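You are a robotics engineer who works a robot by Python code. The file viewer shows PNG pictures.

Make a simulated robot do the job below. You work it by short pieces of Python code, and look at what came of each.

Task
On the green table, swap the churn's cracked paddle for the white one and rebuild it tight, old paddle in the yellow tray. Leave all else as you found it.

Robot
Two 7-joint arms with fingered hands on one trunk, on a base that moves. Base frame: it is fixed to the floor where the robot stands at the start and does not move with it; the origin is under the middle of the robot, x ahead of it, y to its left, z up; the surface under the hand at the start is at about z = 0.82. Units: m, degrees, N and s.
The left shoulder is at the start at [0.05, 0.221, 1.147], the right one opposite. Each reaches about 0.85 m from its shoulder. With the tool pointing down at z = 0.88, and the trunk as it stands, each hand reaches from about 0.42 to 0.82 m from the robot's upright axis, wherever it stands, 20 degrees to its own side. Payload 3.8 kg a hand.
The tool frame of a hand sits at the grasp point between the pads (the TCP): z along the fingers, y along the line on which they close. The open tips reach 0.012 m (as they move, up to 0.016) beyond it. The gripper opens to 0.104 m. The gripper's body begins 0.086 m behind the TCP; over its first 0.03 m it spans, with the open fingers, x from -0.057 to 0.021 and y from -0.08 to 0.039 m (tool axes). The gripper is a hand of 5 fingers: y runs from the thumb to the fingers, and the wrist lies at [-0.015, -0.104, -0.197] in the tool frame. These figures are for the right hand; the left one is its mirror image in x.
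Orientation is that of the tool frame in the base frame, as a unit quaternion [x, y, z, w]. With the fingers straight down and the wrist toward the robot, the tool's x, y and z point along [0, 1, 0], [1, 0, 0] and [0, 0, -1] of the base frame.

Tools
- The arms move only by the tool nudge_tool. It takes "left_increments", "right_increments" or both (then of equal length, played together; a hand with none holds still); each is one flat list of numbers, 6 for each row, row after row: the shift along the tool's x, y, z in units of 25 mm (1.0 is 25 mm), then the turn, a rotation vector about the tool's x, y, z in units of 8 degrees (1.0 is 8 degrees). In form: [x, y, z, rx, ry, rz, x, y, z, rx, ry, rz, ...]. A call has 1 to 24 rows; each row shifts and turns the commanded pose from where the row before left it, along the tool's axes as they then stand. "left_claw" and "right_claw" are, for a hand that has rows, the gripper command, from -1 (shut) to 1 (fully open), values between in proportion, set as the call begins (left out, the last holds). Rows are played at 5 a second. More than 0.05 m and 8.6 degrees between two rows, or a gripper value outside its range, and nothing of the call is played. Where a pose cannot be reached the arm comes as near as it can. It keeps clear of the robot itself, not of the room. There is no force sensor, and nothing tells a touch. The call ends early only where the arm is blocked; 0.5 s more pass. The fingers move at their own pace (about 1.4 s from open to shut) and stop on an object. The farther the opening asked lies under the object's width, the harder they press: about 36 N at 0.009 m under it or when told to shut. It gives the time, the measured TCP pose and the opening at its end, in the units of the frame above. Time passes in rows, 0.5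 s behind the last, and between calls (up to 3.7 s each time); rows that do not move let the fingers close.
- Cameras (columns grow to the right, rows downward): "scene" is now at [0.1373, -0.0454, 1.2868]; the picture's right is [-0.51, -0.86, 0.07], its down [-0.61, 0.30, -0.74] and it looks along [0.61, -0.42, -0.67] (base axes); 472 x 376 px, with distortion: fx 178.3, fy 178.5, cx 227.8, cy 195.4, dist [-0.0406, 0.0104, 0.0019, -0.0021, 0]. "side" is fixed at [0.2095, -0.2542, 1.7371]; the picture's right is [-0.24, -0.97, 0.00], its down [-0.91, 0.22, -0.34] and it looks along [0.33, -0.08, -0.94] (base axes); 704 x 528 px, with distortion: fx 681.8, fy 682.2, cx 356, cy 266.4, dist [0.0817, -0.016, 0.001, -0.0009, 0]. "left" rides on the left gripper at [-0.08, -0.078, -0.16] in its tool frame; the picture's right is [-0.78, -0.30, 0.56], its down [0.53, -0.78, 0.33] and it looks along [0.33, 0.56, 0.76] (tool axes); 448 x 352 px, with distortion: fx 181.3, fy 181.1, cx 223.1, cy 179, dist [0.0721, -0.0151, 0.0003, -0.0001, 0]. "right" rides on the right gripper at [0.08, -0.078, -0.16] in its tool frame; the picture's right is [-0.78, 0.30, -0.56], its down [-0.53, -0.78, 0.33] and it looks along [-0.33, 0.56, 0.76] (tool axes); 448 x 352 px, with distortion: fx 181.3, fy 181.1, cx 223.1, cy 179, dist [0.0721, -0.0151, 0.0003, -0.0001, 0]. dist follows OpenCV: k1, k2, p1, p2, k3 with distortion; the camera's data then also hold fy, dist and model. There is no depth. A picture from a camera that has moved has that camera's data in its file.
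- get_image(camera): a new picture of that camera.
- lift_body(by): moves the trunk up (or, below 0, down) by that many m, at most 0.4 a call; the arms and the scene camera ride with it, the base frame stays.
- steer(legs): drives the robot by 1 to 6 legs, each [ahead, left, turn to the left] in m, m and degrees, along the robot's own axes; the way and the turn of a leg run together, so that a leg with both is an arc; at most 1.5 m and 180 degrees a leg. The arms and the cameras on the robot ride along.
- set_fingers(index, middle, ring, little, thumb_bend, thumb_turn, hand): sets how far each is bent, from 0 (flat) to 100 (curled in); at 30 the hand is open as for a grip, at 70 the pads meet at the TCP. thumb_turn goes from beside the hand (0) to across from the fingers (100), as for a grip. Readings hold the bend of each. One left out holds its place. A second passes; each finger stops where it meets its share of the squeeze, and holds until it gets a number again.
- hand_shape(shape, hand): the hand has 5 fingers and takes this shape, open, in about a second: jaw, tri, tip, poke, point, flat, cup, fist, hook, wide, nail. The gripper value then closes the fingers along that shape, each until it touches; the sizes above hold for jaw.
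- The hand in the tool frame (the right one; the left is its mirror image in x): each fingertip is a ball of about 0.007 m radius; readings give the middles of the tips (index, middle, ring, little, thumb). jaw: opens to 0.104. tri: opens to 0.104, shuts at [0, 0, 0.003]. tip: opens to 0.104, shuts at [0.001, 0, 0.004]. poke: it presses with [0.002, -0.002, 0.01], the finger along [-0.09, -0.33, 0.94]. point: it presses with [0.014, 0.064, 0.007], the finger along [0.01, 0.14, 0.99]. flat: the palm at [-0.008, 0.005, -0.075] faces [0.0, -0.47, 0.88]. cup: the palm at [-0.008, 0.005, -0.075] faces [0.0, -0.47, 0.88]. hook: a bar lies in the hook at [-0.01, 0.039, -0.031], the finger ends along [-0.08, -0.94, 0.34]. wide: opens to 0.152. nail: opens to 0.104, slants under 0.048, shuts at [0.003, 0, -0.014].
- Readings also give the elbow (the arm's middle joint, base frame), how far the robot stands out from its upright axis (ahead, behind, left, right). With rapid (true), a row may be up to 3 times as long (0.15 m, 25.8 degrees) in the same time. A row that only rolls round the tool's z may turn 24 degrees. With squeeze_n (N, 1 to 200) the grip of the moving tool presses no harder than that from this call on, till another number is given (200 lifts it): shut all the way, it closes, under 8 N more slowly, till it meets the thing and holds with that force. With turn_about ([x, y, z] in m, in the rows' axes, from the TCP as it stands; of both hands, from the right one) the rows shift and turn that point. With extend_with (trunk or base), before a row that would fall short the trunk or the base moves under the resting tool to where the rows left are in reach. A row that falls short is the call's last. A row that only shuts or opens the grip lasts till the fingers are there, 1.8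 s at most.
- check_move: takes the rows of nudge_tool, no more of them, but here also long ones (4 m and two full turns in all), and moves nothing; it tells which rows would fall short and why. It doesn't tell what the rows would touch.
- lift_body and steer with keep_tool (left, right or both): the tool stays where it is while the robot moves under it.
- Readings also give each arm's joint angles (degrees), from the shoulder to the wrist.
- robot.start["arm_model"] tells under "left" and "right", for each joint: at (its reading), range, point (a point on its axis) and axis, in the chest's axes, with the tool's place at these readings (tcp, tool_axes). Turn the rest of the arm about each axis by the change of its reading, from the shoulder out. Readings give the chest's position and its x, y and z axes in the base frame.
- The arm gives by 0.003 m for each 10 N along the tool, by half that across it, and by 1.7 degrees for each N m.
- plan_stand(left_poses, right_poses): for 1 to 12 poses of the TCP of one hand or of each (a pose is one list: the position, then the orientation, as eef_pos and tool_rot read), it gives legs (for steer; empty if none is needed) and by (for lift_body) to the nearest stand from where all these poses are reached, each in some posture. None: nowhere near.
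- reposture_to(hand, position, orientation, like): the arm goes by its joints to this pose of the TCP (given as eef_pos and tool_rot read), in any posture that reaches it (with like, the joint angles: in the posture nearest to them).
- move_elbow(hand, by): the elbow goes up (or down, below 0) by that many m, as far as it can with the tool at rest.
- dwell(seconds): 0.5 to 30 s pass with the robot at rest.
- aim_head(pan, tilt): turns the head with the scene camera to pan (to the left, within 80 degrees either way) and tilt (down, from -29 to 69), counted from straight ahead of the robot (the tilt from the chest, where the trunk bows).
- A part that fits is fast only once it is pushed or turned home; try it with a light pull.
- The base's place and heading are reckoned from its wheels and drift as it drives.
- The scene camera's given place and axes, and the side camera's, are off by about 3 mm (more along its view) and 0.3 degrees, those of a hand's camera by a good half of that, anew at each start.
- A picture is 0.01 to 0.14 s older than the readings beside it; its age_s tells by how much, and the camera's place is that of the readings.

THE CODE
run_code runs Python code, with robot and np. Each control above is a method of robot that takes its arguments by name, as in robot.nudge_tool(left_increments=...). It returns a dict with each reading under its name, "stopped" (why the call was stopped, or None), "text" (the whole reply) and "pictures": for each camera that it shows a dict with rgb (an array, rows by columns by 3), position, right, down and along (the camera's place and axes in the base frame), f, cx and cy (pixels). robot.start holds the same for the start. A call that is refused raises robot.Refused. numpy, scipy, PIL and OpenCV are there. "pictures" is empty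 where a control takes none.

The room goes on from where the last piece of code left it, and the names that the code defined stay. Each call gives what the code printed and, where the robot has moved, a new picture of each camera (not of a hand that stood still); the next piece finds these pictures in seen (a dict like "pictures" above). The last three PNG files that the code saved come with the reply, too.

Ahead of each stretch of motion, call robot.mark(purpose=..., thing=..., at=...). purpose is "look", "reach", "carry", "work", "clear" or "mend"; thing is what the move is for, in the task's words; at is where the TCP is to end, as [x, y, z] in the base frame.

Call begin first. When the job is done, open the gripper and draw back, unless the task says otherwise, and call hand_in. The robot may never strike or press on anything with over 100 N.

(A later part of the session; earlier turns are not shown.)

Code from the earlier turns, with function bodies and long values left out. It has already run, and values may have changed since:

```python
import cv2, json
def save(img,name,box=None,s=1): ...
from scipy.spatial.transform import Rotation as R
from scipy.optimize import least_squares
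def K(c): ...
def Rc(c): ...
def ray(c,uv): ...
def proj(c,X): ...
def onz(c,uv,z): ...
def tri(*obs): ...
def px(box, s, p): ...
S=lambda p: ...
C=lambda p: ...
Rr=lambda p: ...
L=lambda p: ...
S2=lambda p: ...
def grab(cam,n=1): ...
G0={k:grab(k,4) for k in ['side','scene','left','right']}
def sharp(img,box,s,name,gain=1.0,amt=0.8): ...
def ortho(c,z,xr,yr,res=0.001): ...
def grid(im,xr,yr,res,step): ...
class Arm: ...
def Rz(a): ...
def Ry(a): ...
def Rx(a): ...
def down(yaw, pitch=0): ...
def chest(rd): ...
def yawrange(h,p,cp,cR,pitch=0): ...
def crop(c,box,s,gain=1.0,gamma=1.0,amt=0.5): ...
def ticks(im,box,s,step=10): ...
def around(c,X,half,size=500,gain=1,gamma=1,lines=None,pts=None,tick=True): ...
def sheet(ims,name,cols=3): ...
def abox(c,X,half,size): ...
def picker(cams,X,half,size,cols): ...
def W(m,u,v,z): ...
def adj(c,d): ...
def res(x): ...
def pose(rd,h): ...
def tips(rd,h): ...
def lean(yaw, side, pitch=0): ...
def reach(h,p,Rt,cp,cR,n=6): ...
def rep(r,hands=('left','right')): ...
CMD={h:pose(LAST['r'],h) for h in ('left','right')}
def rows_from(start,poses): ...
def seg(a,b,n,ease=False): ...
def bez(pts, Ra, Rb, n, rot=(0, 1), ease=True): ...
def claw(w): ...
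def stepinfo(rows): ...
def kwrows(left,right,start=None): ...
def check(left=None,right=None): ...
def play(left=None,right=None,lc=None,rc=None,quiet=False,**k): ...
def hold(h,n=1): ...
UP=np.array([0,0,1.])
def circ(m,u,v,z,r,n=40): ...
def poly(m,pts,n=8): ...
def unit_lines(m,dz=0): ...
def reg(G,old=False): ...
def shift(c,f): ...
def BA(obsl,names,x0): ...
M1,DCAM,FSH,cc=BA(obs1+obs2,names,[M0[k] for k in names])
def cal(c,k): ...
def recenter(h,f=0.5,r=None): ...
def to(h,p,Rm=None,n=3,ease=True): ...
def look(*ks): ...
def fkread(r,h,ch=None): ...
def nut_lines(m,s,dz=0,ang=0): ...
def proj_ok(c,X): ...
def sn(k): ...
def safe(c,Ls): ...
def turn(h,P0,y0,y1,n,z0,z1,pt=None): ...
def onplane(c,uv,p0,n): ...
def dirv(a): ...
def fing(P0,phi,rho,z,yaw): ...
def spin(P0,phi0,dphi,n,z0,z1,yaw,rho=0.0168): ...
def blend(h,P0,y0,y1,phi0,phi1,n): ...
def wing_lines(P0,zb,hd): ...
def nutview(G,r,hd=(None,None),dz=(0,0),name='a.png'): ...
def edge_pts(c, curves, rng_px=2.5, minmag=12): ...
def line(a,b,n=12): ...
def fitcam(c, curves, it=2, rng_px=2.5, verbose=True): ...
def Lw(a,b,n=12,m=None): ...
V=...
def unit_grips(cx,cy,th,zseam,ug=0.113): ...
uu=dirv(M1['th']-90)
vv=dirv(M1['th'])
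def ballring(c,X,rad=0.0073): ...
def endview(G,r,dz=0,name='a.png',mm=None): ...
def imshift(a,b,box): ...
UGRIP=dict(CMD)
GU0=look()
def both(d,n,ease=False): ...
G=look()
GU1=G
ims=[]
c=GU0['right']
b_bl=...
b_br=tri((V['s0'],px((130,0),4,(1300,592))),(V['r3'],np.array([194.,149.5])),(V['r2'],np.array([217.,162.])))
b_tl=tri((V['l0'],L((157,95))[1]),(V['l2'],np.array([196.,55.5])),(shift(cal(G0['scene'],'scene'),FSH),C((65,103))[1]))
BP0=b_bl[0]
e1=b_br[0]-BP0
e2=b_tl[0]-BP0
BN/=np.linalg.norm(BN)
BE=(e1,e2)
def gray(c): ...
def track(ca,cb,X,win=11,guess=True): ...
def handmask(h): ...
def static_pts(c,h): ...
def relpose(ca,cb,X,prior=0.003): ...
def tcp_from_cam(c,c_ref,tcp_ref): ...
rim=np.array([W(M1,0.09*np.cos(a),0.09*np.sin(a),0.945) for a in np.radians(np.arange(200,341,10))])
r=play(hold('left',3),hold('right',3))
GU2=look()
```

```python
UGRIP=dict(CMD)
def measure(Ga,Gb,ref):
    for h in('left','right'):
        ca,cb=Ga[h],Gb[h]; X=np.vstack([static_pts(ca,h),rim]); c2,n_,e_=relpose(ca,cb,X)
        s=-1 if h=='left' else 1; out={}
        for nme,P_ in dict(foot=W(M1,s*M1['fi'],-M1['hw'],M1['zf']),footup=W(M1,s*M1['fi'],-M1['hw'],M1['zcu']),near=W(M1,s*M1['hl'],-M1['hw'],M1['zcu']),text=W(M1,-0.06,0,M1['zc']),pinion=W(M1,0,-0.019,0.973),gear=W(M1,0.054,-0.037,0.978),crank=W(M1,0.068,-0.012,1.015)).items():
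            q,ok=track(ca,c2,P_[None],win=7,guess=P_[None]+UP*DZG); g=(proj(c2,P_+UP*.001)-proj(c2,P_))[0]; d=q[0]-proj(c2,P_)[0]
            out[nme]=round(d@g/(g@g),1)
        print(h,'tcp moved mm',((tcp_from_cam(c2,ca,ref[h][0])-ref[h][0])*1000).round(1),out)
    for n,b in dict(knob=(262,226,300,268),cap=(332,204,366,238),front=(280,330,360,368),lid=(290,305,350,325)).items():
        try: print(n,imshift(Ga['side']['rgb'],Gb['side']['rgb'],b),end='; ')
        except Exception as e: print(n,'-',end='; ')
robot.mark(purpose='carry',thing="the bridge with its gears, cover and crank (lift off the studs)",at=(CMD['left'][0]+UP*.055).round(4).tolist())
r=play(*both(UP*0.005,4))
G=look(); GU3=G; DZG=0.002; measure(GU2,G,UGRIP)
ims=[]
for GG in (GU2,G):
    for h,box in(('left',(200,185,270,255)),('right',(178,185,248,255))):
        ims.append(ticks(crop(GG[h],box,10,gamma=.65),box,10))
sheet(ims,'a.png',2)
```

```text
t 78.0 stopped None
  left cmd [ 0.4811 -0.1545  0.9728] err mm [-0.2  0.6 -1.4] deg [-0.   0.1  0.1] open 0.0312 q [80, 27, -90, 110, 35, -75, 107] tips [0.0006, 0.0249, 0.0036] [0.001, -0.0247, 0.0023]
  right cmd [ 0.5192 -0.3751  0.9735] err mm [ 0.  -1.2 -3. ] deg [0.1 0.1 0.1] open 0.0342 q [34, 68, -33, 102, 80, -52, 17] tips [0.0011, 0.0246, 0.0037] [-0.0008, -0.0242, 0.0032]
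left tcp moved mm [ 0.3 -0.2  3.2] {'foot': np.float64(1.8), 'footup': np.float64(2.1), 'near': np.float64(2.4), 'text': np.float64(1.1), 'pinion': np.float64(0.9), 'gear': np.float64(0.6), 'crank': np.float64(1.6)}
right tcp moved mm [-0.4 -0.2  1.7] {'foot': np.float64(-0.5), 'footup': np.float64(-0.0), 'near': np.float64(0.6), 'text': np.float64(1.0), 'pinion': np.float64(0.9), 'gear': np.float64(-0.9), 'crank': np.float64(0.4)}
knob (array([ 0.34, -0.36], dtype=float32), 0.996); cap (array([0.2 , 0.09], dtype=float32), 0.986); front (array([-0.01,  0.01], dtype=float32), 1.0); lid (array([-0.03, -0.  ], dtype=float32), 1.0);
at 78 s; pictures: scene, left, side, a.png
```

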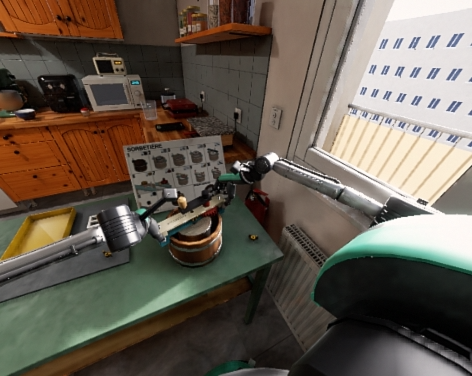

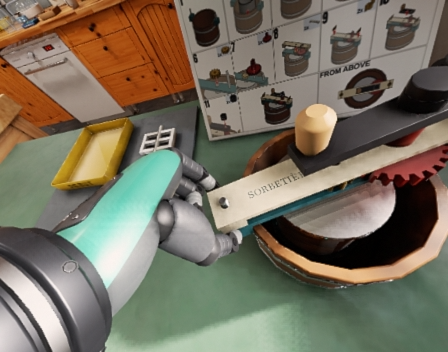

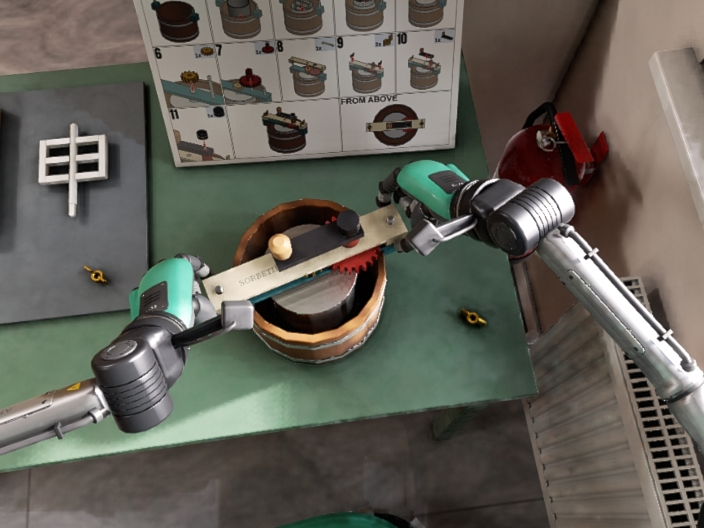

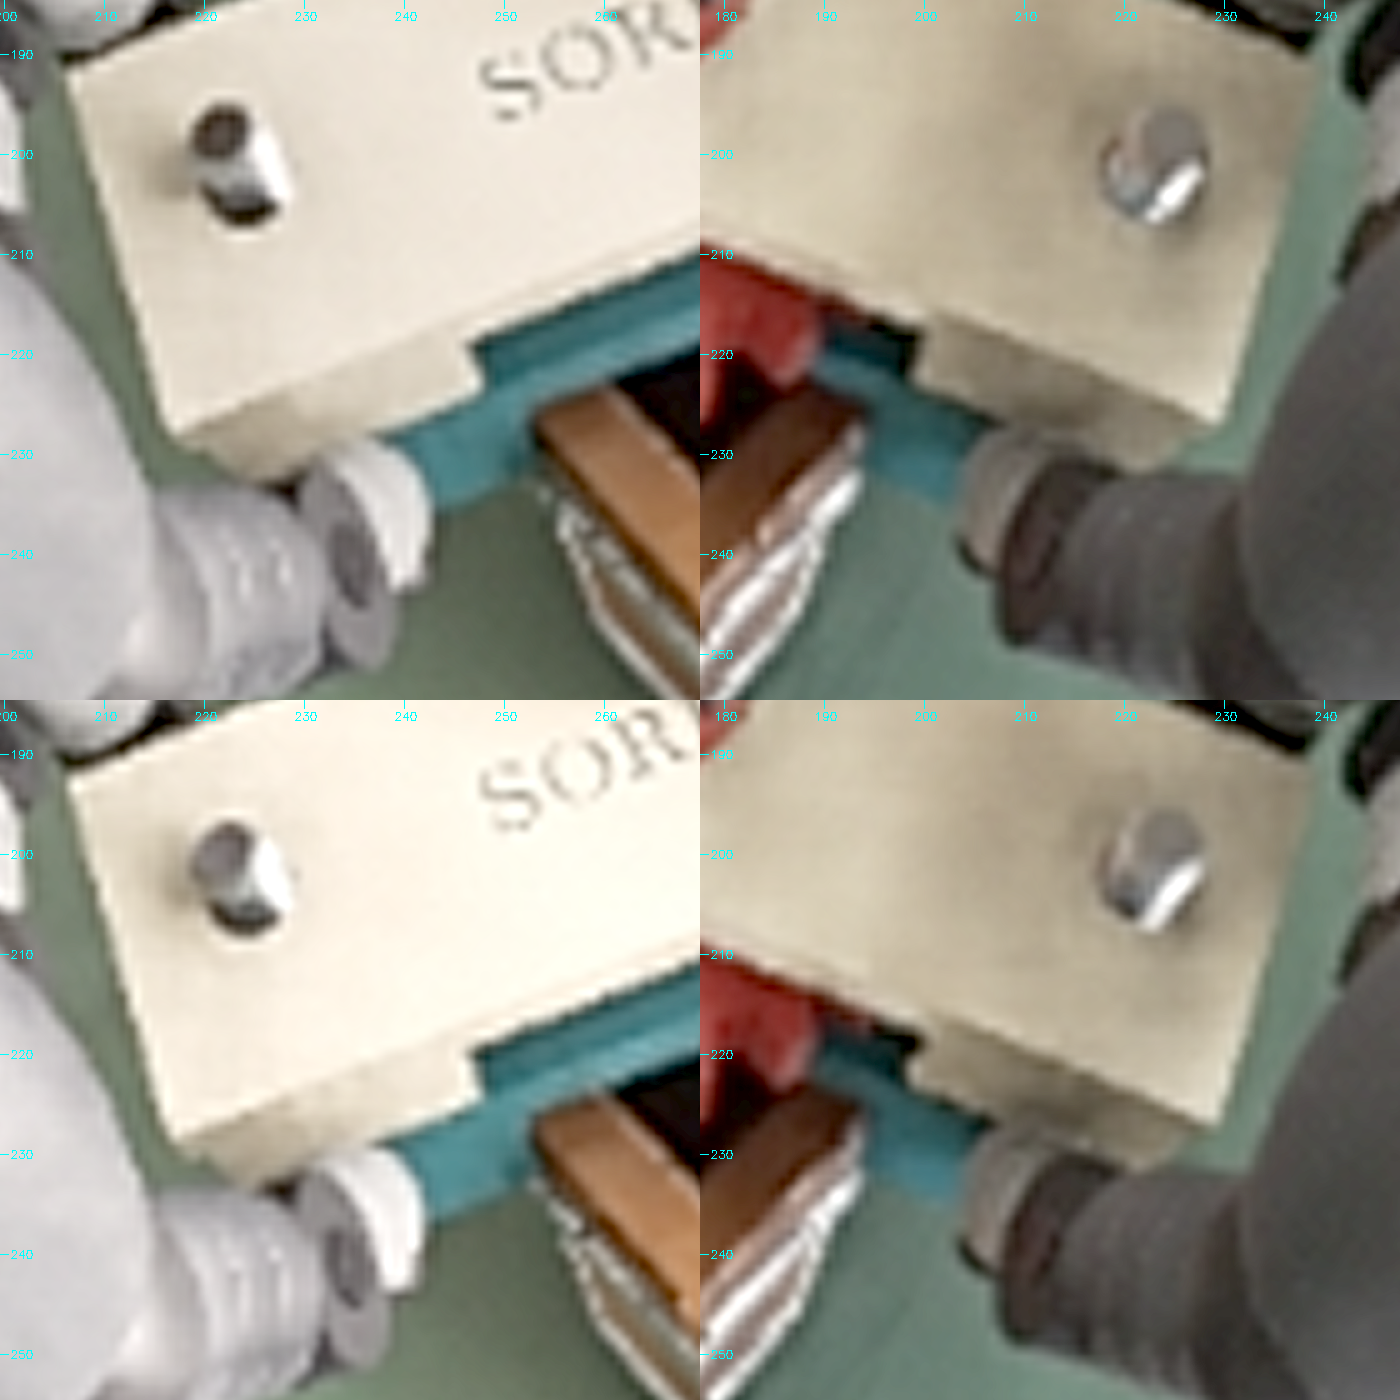

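```python
r=play(to('left',CMD['left'][0]+UP*0.0005,None,2,False),to('right',CMD['right'][0]+UP*0.0025,None,2,False))
G=look(); GU4=G; DZG=0.002; measure(GU2,G,UGRIP)
ims=[]
for GG in (GU2,G):
    for h,box in(('left',(200,185,270,255)),('right',(178,185,248,255))):
        ims.append(ticks(crop(GG[h],box,10,gamma=.65),box,10))
sheet(ims,'a.png',2)
```

```text
t 78.7 stopped None
  left cmd [ 0.4811 -0.1545  0.9733] err mm [-0.4 -0.8 -1. ] deg [-0.2  0.1  0.1] open 0.0308 q [80, 27, -90, 110, 35, -75, 107] tips [0.0006, 0.0249, 0.0036] [0.001, -0.0247, 0.0023]
  right cmd [ 0.5192 -0.3751  0.976 ] err mm [ 0.7 -1.8 -2.9] deg [0.1 0.1 0. ] open 0.0342 q [34, 68, -32, 102, 80, -52, 17] tips [0.0011, 0.0246, 0.0037] [0.0005, -0.0245, 0.0033]
left tcp moved mm [ 0.9 -0.9  3.3] {'foot': np.float64(3.2), 'footup': np.float64(3.6), 'near': np.float64(3.1), 'text': np.float64(2.9), 'pinion': np.float64(3.1), 'gear': np.float64(2.4), 'crank': np.float64(3.1)}
right tcp moved mm [-0.2 -0.2  4.1] {'foot': np.float64(3.4), 'footup': np.float64(3.1), 'near': np.float64(3.6), 'text': np.float64(1.9), 'pinion': np.float64(2.1), 'gear': np.float64(0.5), 'crank': np.float64(3.0)}
knob (array([-0.26, -1.14], dtype=float32), 0.995); cap (array([-0.05, -1.11], dtype=float32), 0.993); front (array([-0.  ,  0.01], dtype=float32), 1.0); lid (array([-0.04, -0.02], dtype=float32), 1.0);
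at 79 s; pictures: scene, side, a.png
```

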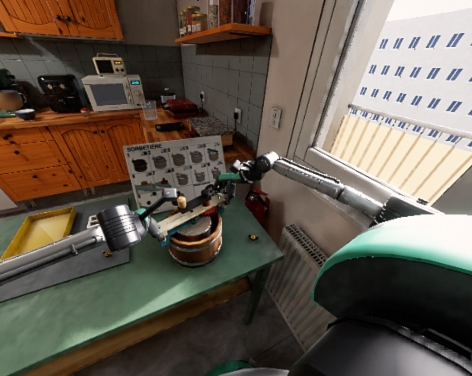

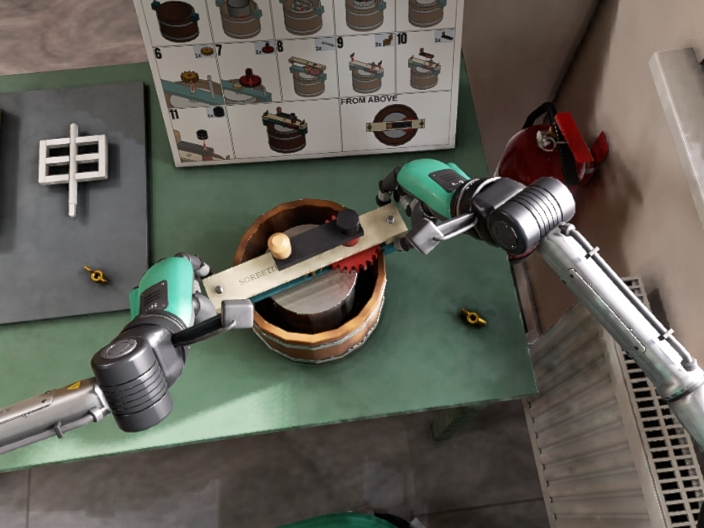

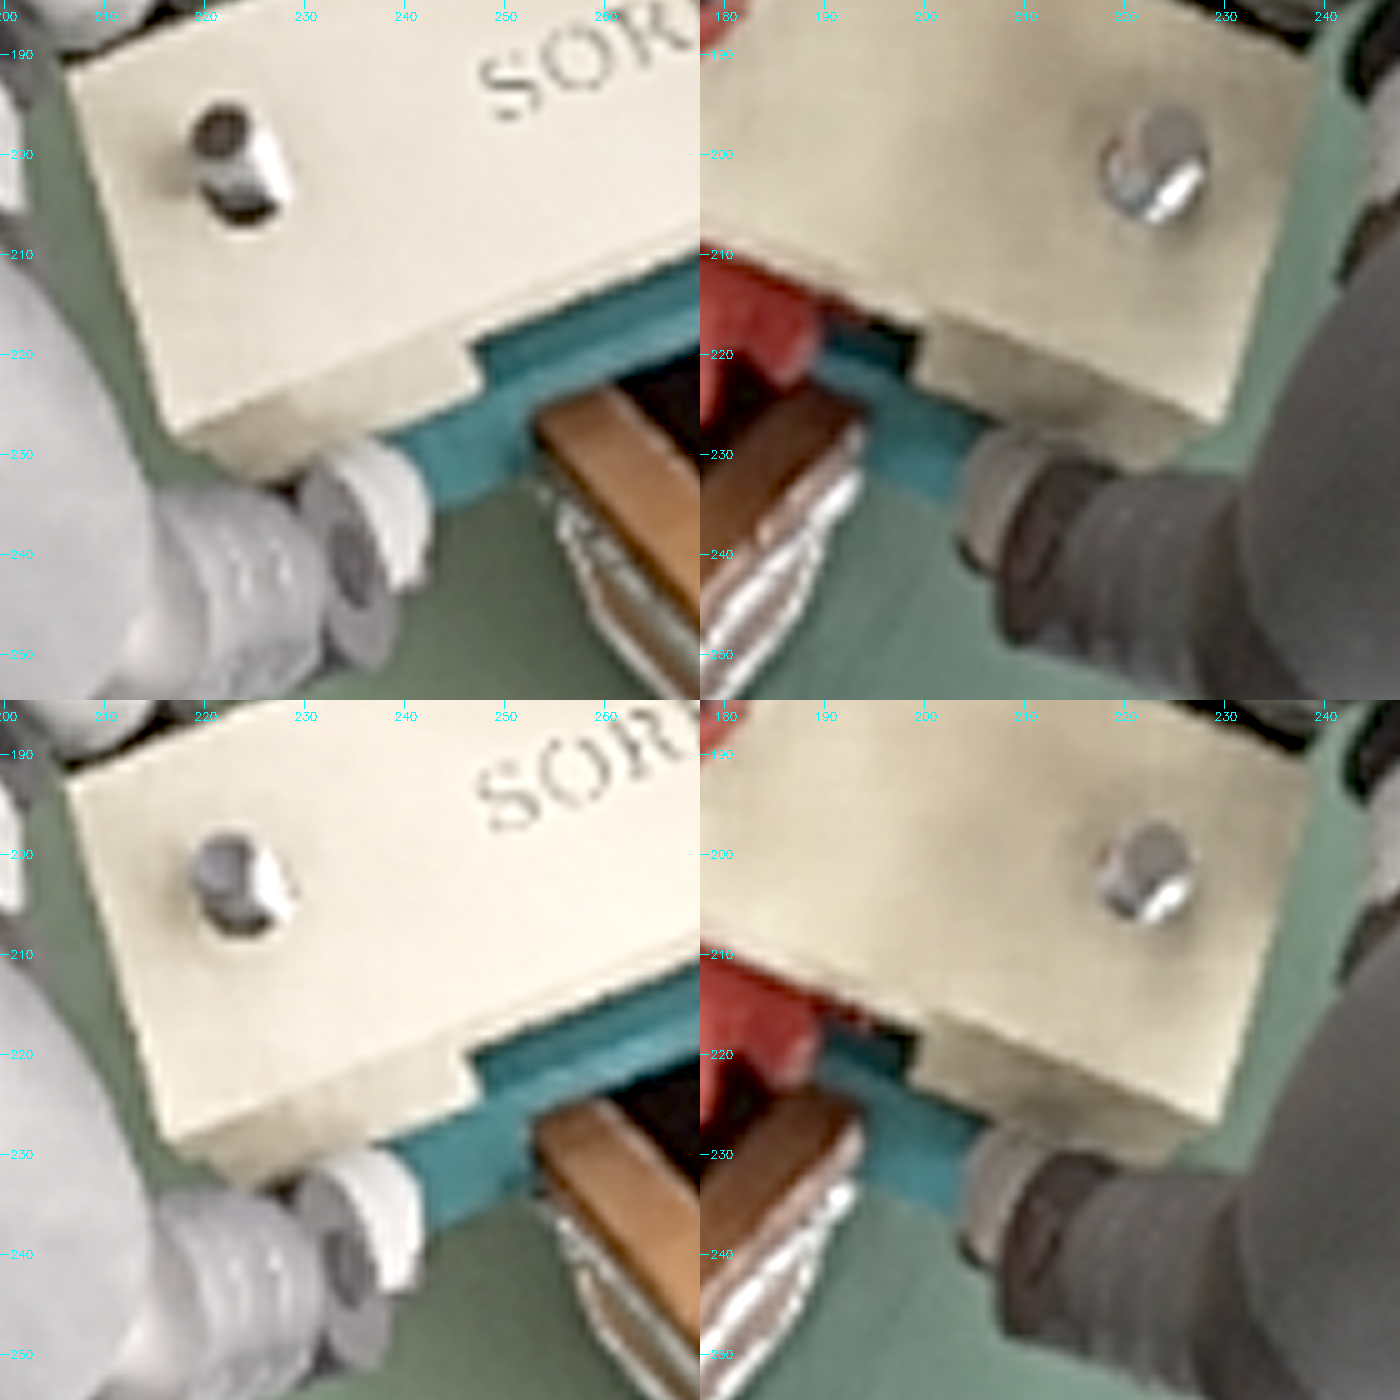

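```python
r=play(*both(UP*0.010,6))
G=look(); GU5=G
def slip(Ga,Gb):
    for h,bs in(('left',dict(text=(248,178,300,200),foot=(238,214,252,227),gear=(370,160,440,185))),('right',dict(foot=(192,212,206,226),cap=(148,135,190,165),gear=(125,195,185,232),knob=(20,70,80,125)))):
        print(h,end=': ')
        for n,b in bs.items():
            try: print(n,imshift(Ga[h]['rgb'],Gb[h]['rgb'],b),end='; ')
            except Exception: print(n,'-',end='; ')
        print()
slip(GU4,G); DZG=0.013; measure(GU2,G,UGRIP); endview(G,r,0.013)
```

```text
t 80.4 stopped None
  left cmd [ 0.4811 -0.1545  0.9833] err mm [-1.3  0.1  1. ] deg [ 0.1 -0.3  0.2] open 0.027 q [81, 27, -89, 111, 36, -76, 106] tips [-0.001, 0.0133, 0.0024] [-0.0002, -0.014, 0.0015]
  right cmd [ 0.5192 -0.3751  0.986 ] err mm [ 0.4 -2.3  2.9] deg [ 0.2 -0.3  0.1] open 0.0326 q [36, 68, -32, 103, 81, -54, 18] tips [0.0019, 0.0229, 0.0041] [0.0013, -0.023, 0.0028]
left: text (array([ 0.76, -0.66], dtype=float32), 0.967); foot (array([ 0.75, -0.55], dtype=float32), 0.995); gear (array([-7.85,  3.81], dtype=float32), 0.768); 
right: foot (array([-0.43,  1.78], dtype=float32), 0.98); cap (array([ -1.78, -13.  ], dtype=float32), 0.576); gear (array([1.88, 3.37], dtype=float32), 0.943); knob (array([8.21, 7.2 ], dtype=float32), 0.671); 
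left tcp moved mm [ 0.5 -0.4 13.7] {'foot': np.float64(13.8), 'footup': np.float64(14.2), 'near': np.float64(13.0), 'text': np.float64(16.4), 'pinion': np.float64(10.0), 'gear': np.float64(14.8), 'crank': np.float64(5.2)}
right tcp moved mm [ 0.8  0.  18.8] {'foot': np.float64(16.1), 'footup': np.float64(16.6), 'near': np.float64(17.6), 'text': np.float64(1.8), 'pinion': np.float64(7.1), 'gear': np.float64(5.1), 'crank': np.float64(10.7)}
knob (array([ 1.55, -4.43], dtype=float32), 0.977); cap (array([ 2.12, -1.68], dtype=float32), 0.92); front (array([ 0.17, -0.07], dtype=float32), 0.992); lid (array([ 0.04, -0.05], dtype=float32), 0.998);
at 80 s; pictures: scene, right, left, side, a.png
```

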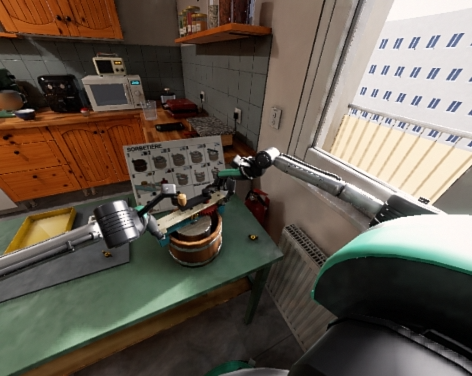

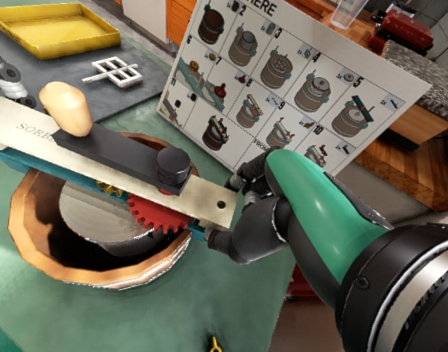

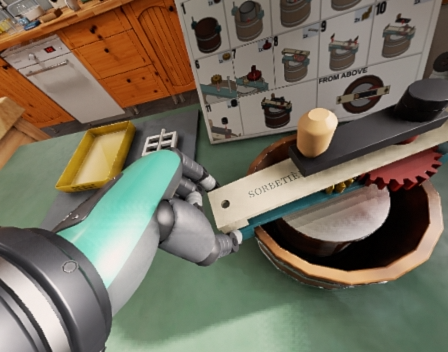

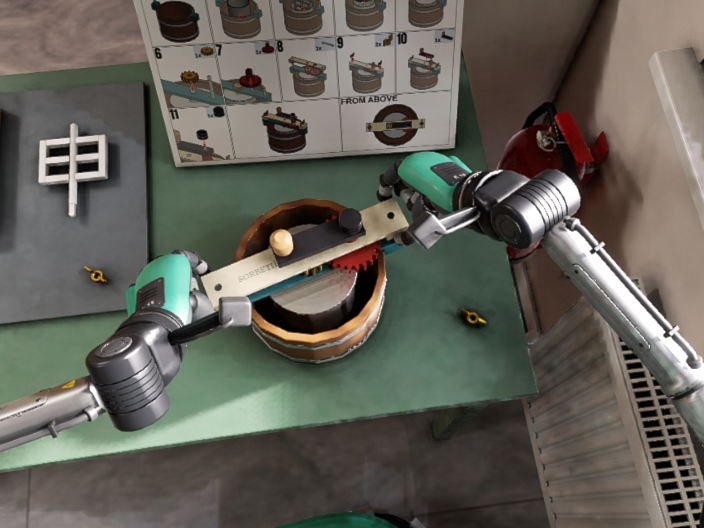

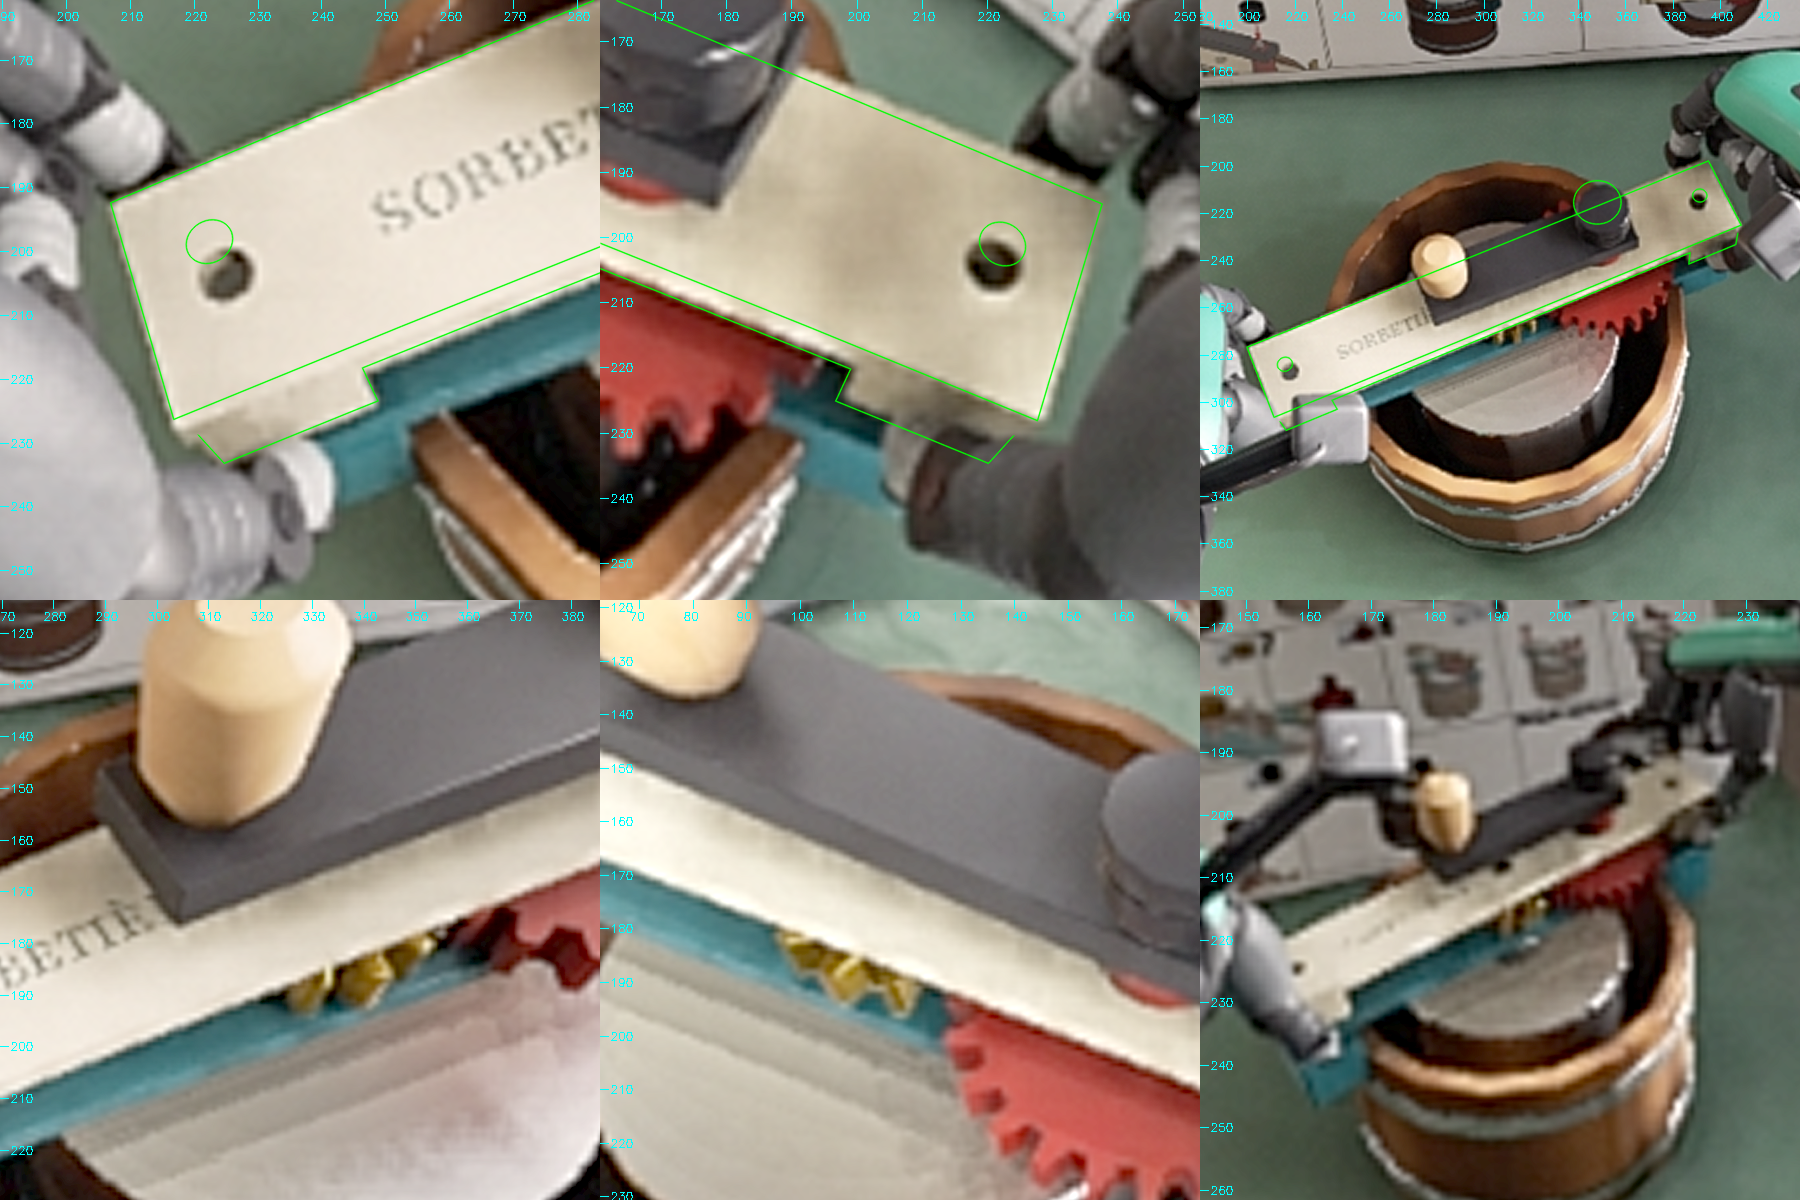

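```python
print(r['left_bend'],r['left_fingertips'],r['right_bend'])
ims=[]
for GG in (GU4,G):
    for h,box in(('left',(200,185,270,255)),('right',(178,185,248,255))):
        ims.append(ticks(crop(GG[h],box,10,gamma=.65),box,10))
sheet(ims,'a.png',2)
ims=[]
for GG in (GU2,G):
    for h,box,s in(('scene',(145,210,185,250),15),('scene',(195,182,235,222),15),('side',(360,190,420,262),8.3)):
        ims.append(ticks(crop(GG[h],box,s,gamma=.65),box,s))
sheet(ims,'b.png',3)
```

```text
[67.0, 100.0, 100.0, 100.0, 61.0, 100.0] [[-0.001, 0.0133, 0.0024], [0.008, -0.0032, -0.0593], [0.0254, -0.0051, -0.0642], [0.0363, -0.0065, -0.0695], [-0.0002, -0.014, 0.0015]] [58.0, 100.0, 100.0, 100.0, 58.0, 100.0]
at 80 s; pictures: a.png, b.png
```

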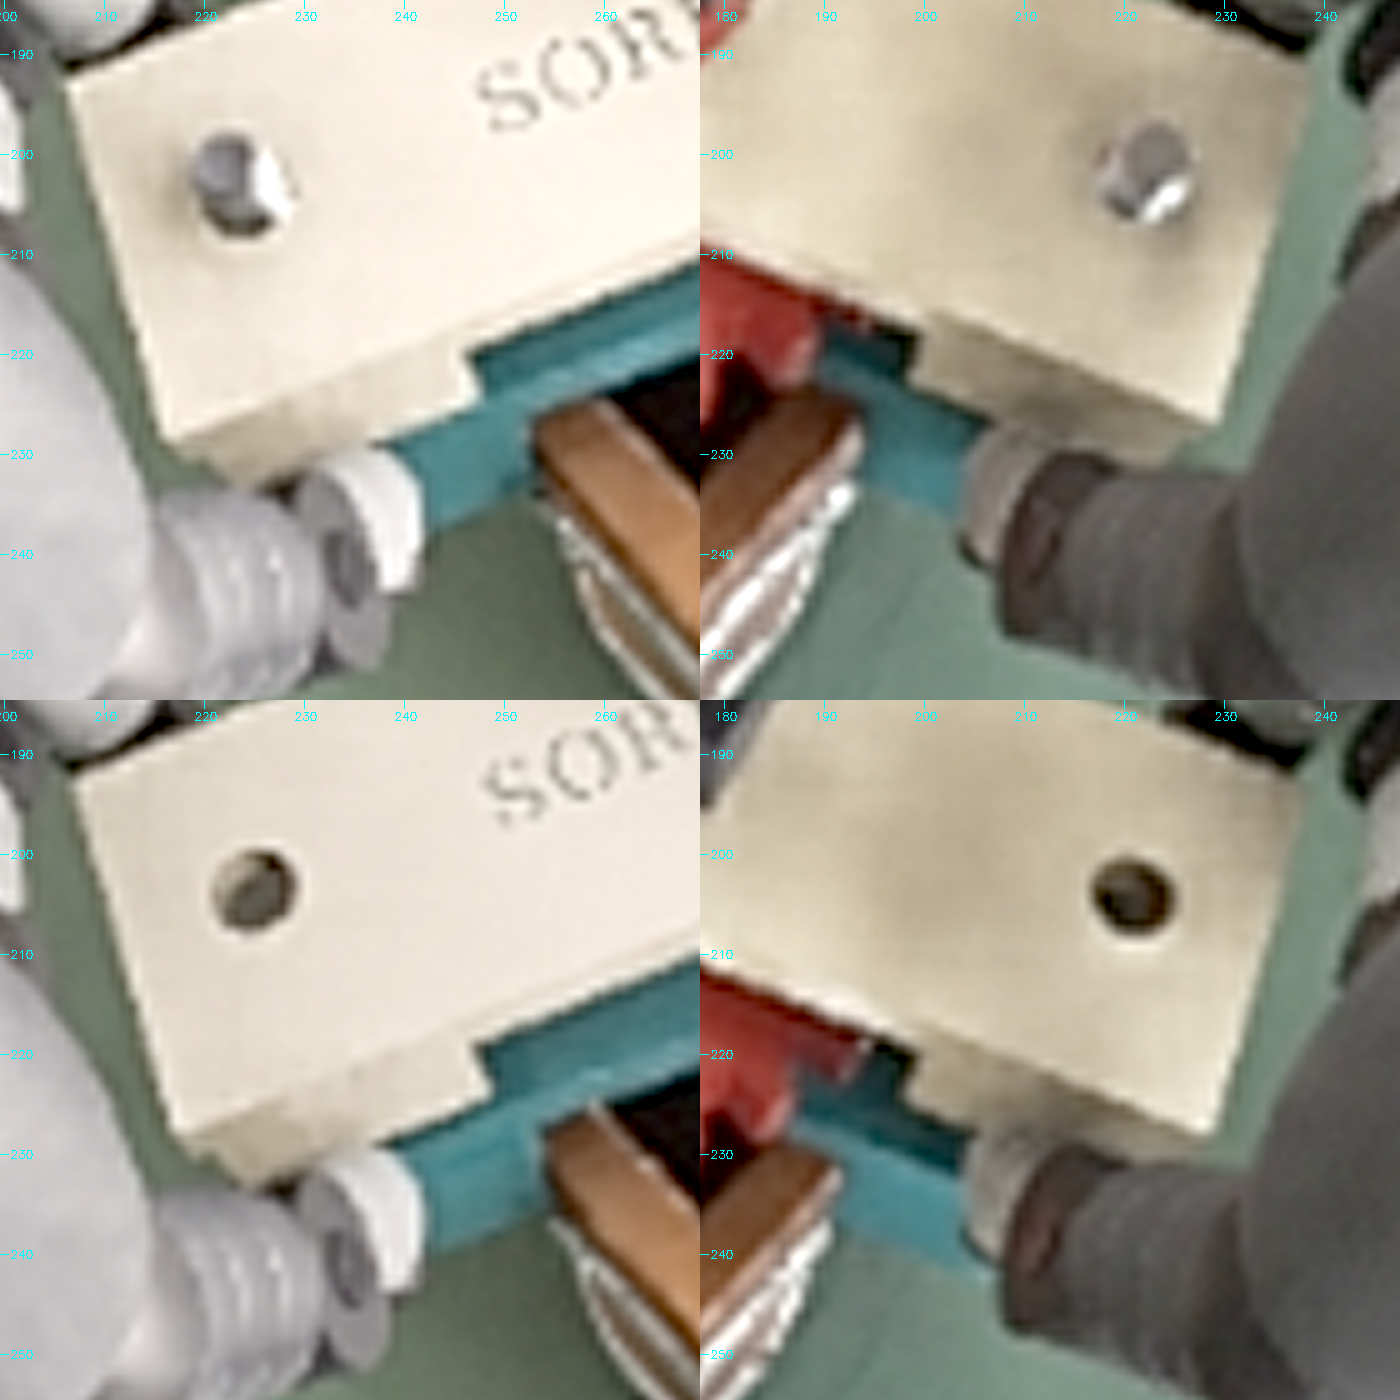

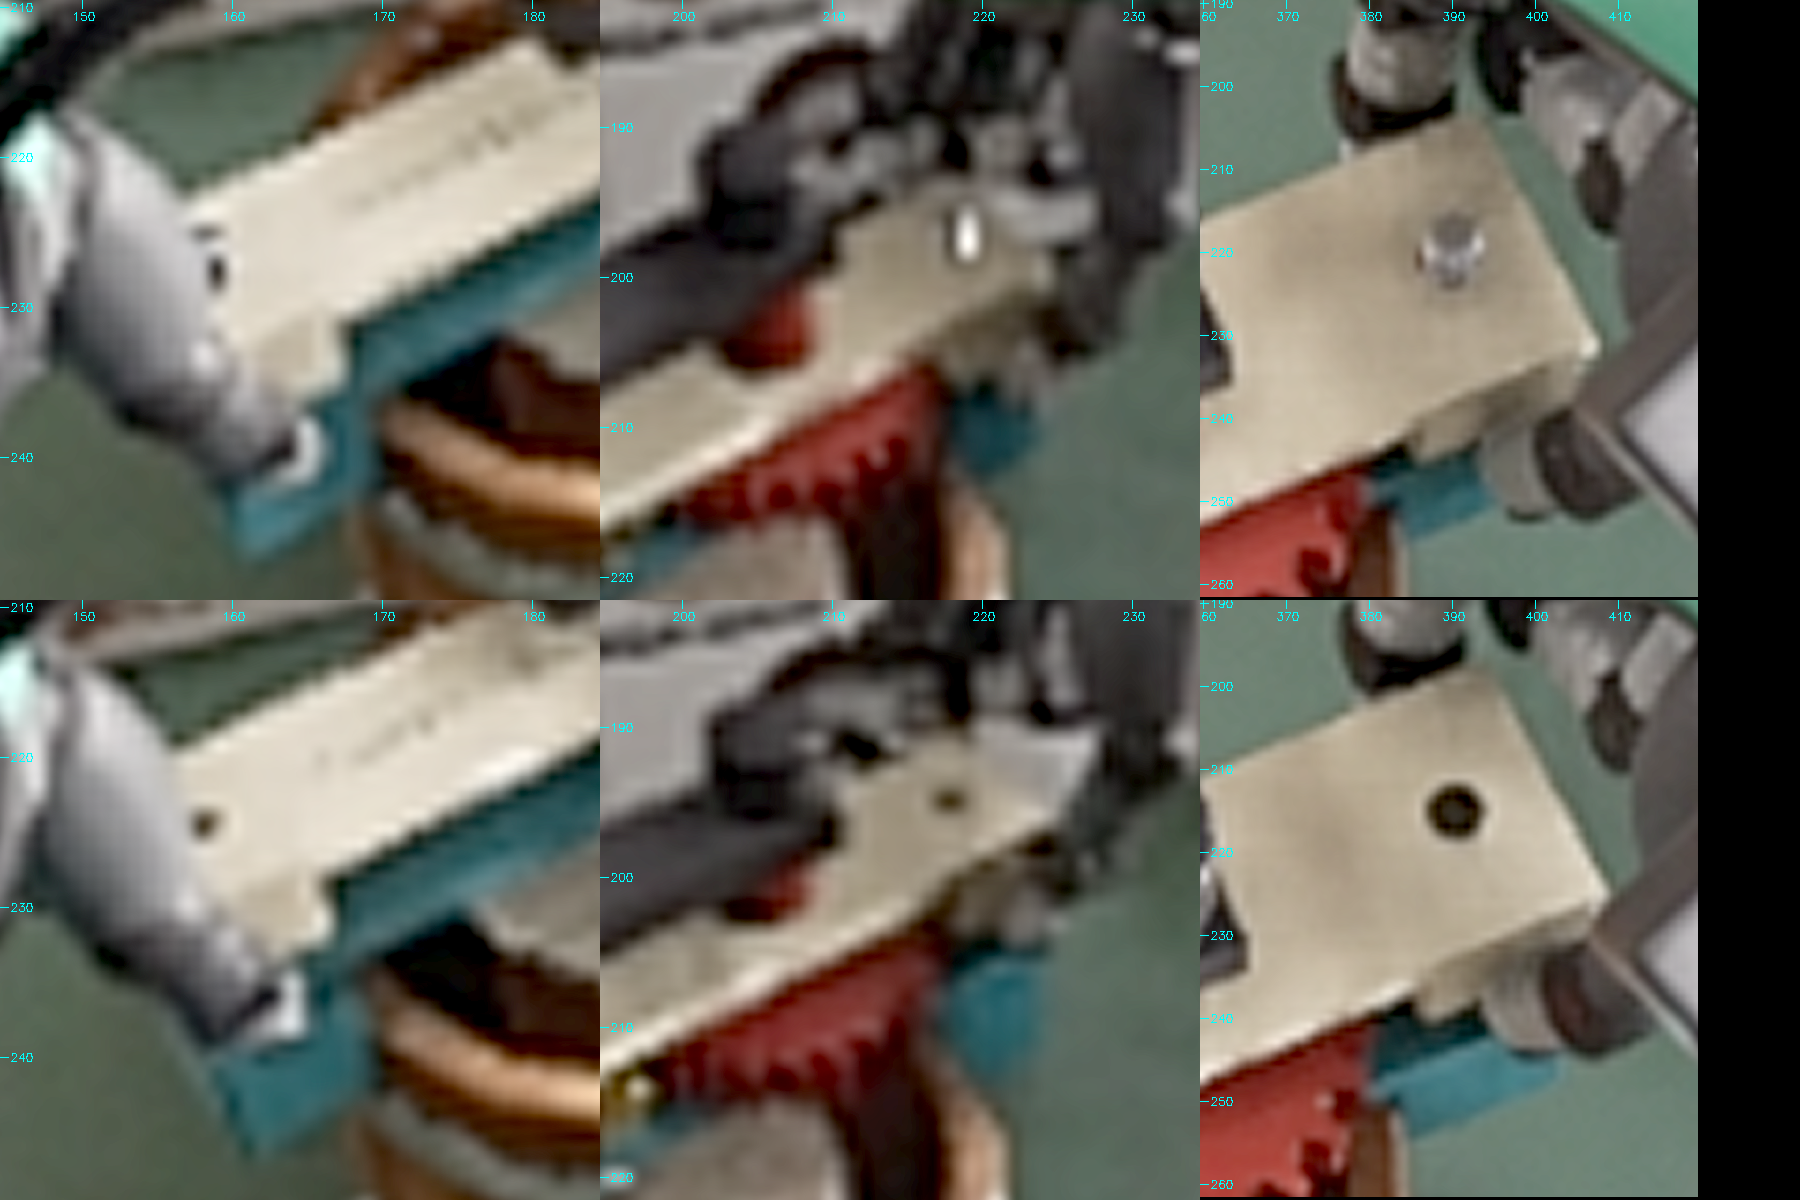

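```python
robot.mark(purpose='mend',thing="the bridge (set it back on its lugs)",at=UGRIP['left'][0].round(4).tolist())
r=play(to('left',UGRIP['left'][0]+UP*0.0005,None,7),to('right',UGRIP['right'][0]+UP*0.0015,None,7))
r=play(None,hold('right'),rc=claw(0.06))
G=look(); GU6=G; DZG=0.0; measure(GU2,G,UGRIP); endview(G,r,0.0)
print(r['left_fingertips'],r['left_opening'])
```

```text
t 82.3 stopped None
  left cmd [ 0.4811 -0.1545  0.9683] err mm [-2.2  0.9  9.7] deg [-0.4 -0.2  0.1] open 0.0252 q [80, 27, -90, 110, 35, -76, 106] tips [-0.0006, 0.0139, 0.0023] [-0.0008, -0.0122, 0.0001]
  right cmd [ 0.5192 -0.3751  0.97  ] err mm [-1.1  0.1  6.2] deg [ 0.2 -0.5  0.2] open 0.0315 q [34, 68, -32, 102, 80, -52, 17] tips [0.001, 0.0234, 0.0032] [0.0023, -0.0204, 0.0018]
t 84.7 stopped None
  right cmd [ 0.5192 -0.3751  0.97  ] err mm [-1.1 -1.4  0.3] deg [ 0.2 -0.3  0.1] open 0.0595 q [34, 67, -32, 102, 80, -52, 17] tips [-0.0002, 0.0372, 0.0041] [0.0001, -0.0391, 0.0027]
left tcp moved mm [-0.6  0.6  9.4] {'foot': np.float64(28.7), 'footup': np.float64(29.0), 'near': np.float64(27.9), 'text': np.float64(2.5), 'pinion': np.float64(17.4), 'gear': np.float64(0.3), 'crank': np.float64(0.2)}
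right tcp moved mm [-1.8  0.6  2. ] {'foot': np.float64(8.8), 'footup': np.float64(12.6), 'near': np.float64(-10.6), 'text': np.float64(2.1), 'pinion': np.float64(-6.6), 'gear': np.float64(0.2), 'crank': np.float64(21.5)}
knob (array([ 0.3 , -2.22], dtype=float32), 0.948); cap (array([ 0.25, -0.92], dtype=float32), 0.924); front (array([ 0.18, -0.02], dtype=float32), 0.997); lid (array([0.12, 0.02], dtype=float32), 0.999); [[-0.0016, 0.0124, 0.0025], [0.008, -0.0032, -0.0593], [0.0262, -0.0037, -0.0644], [0.0371, -0.0052, -0.0697], [-0.0018, -0.0123, 0.0004]] 0.0269
at 85 s; pictures: scene, right, left, side, a.png
```

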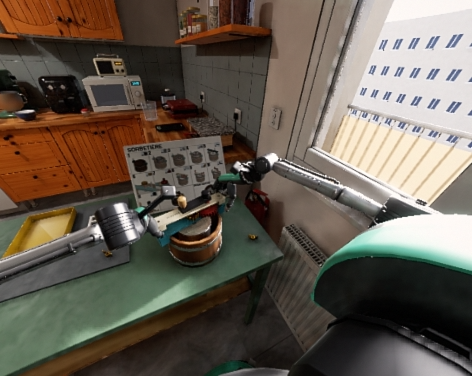

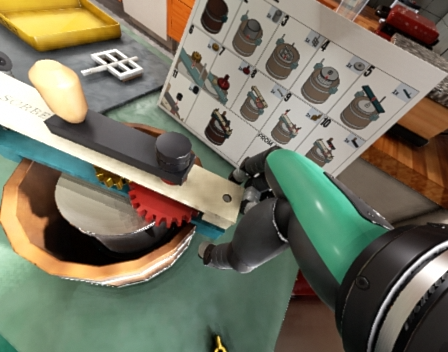

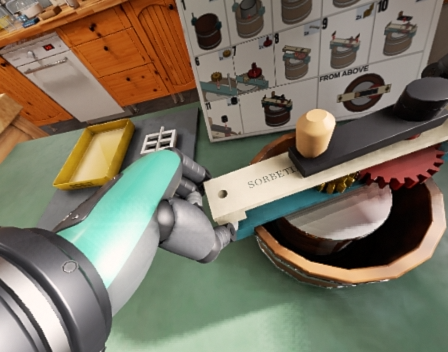

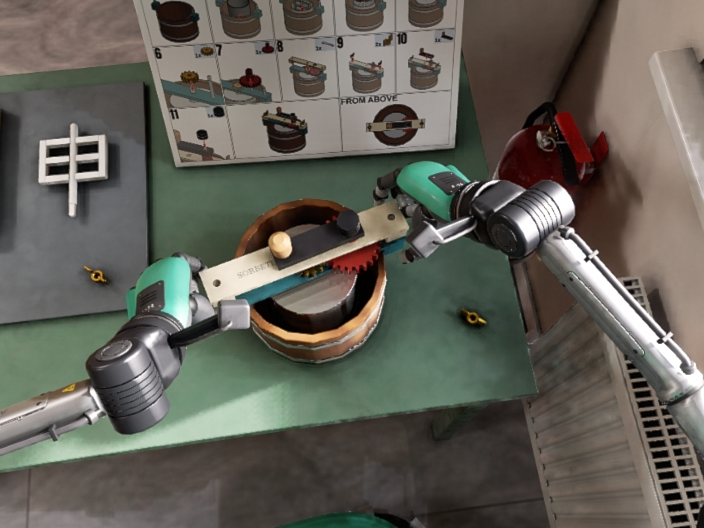

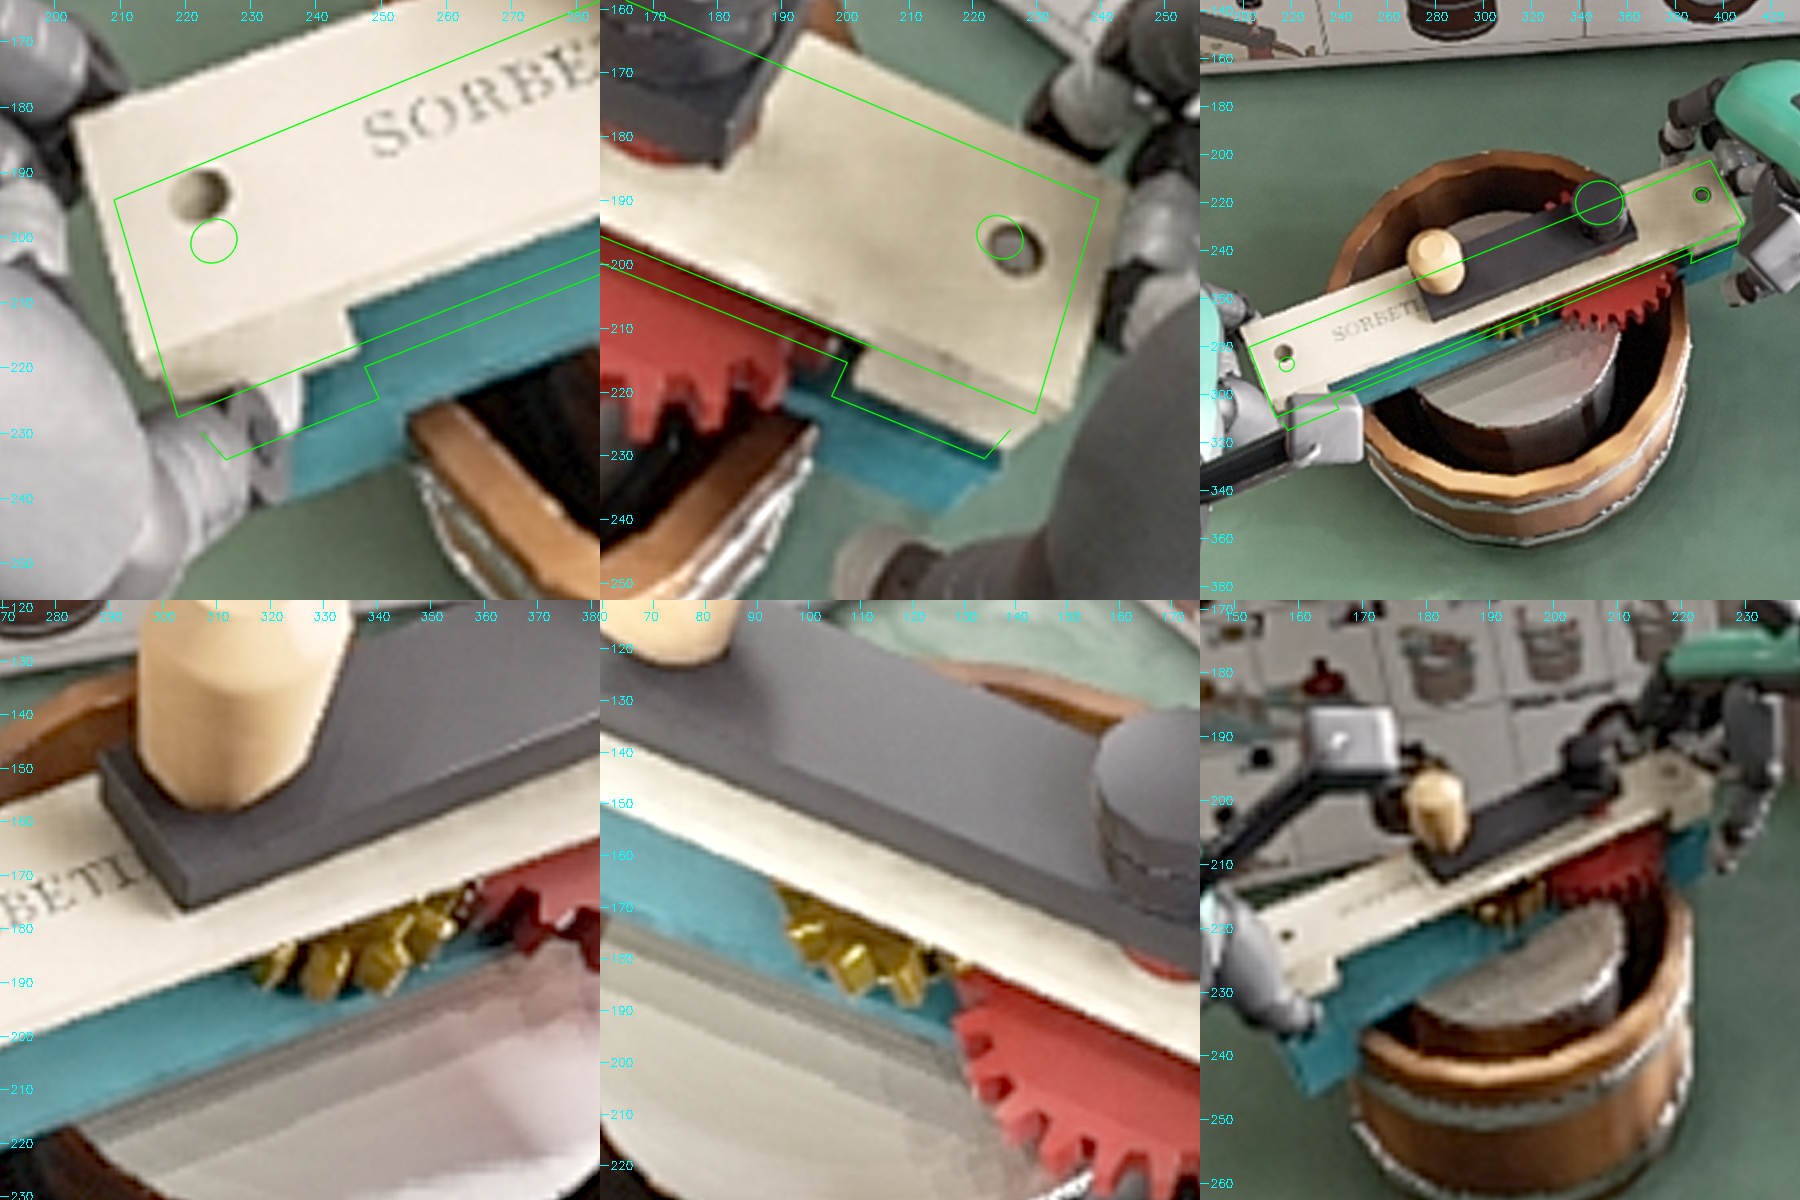

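```python
robot.mark(purpose='mend',thing="the cover (ease it back onto the bridge)",at=(UGRIP['left'][0]).round(4).tolist())
r=play(to('left',CMD['left'][0]+UP*0.007,None,2),None)
r=play(hold('left',2),None,lc=claw(0.024),squeeze_n=8)
r=play(hold('left',1)+to('left',CMD['left'][0]-UP*0.005,None,3),None,lc=claw(0.034))
G=look(); endview(G,r,0.0)
```

```text
t 85.4 stopped None
  left cmd [ 0.4811 -0.1545  0.9753] err mm [-1.4  0.7  2.4] deg [-0.2 -0.1  0.3] open 0.027 q [80, 27, -89, 111, 36, -76, 106] tips [-0.0015, 0.0131, 0.0012] [-0.002, -0.0127, -0.0001]
t 86.3 stopped None
  left cmd [ 0.4811 -0.1545  0.9753] err mm [-0.7 -0.   3. ] deg [-0.2 -0.2 -0. ] open 0.0258 q [80, 27, -89, 110, 36, -76, 106] tips [-0.0013, 0.0159, 0.0032] [-0.0008, -0.0139, 0.0002]
t 88.2 stopped None
  left cmd [ 0.4811 -0.1545  0.9703] err mm [-0.8  1.1  8.4] deg [-0.3 -0.3  0.1] open 0.033 q [80, 27, -89, 111, 35, -76, 106] tips [-0.0007, 0.0204, 0.0022] [-0.0019, -0.0157, -0.0002]
at 88 s; pictures: scene, left, side, a.png
```

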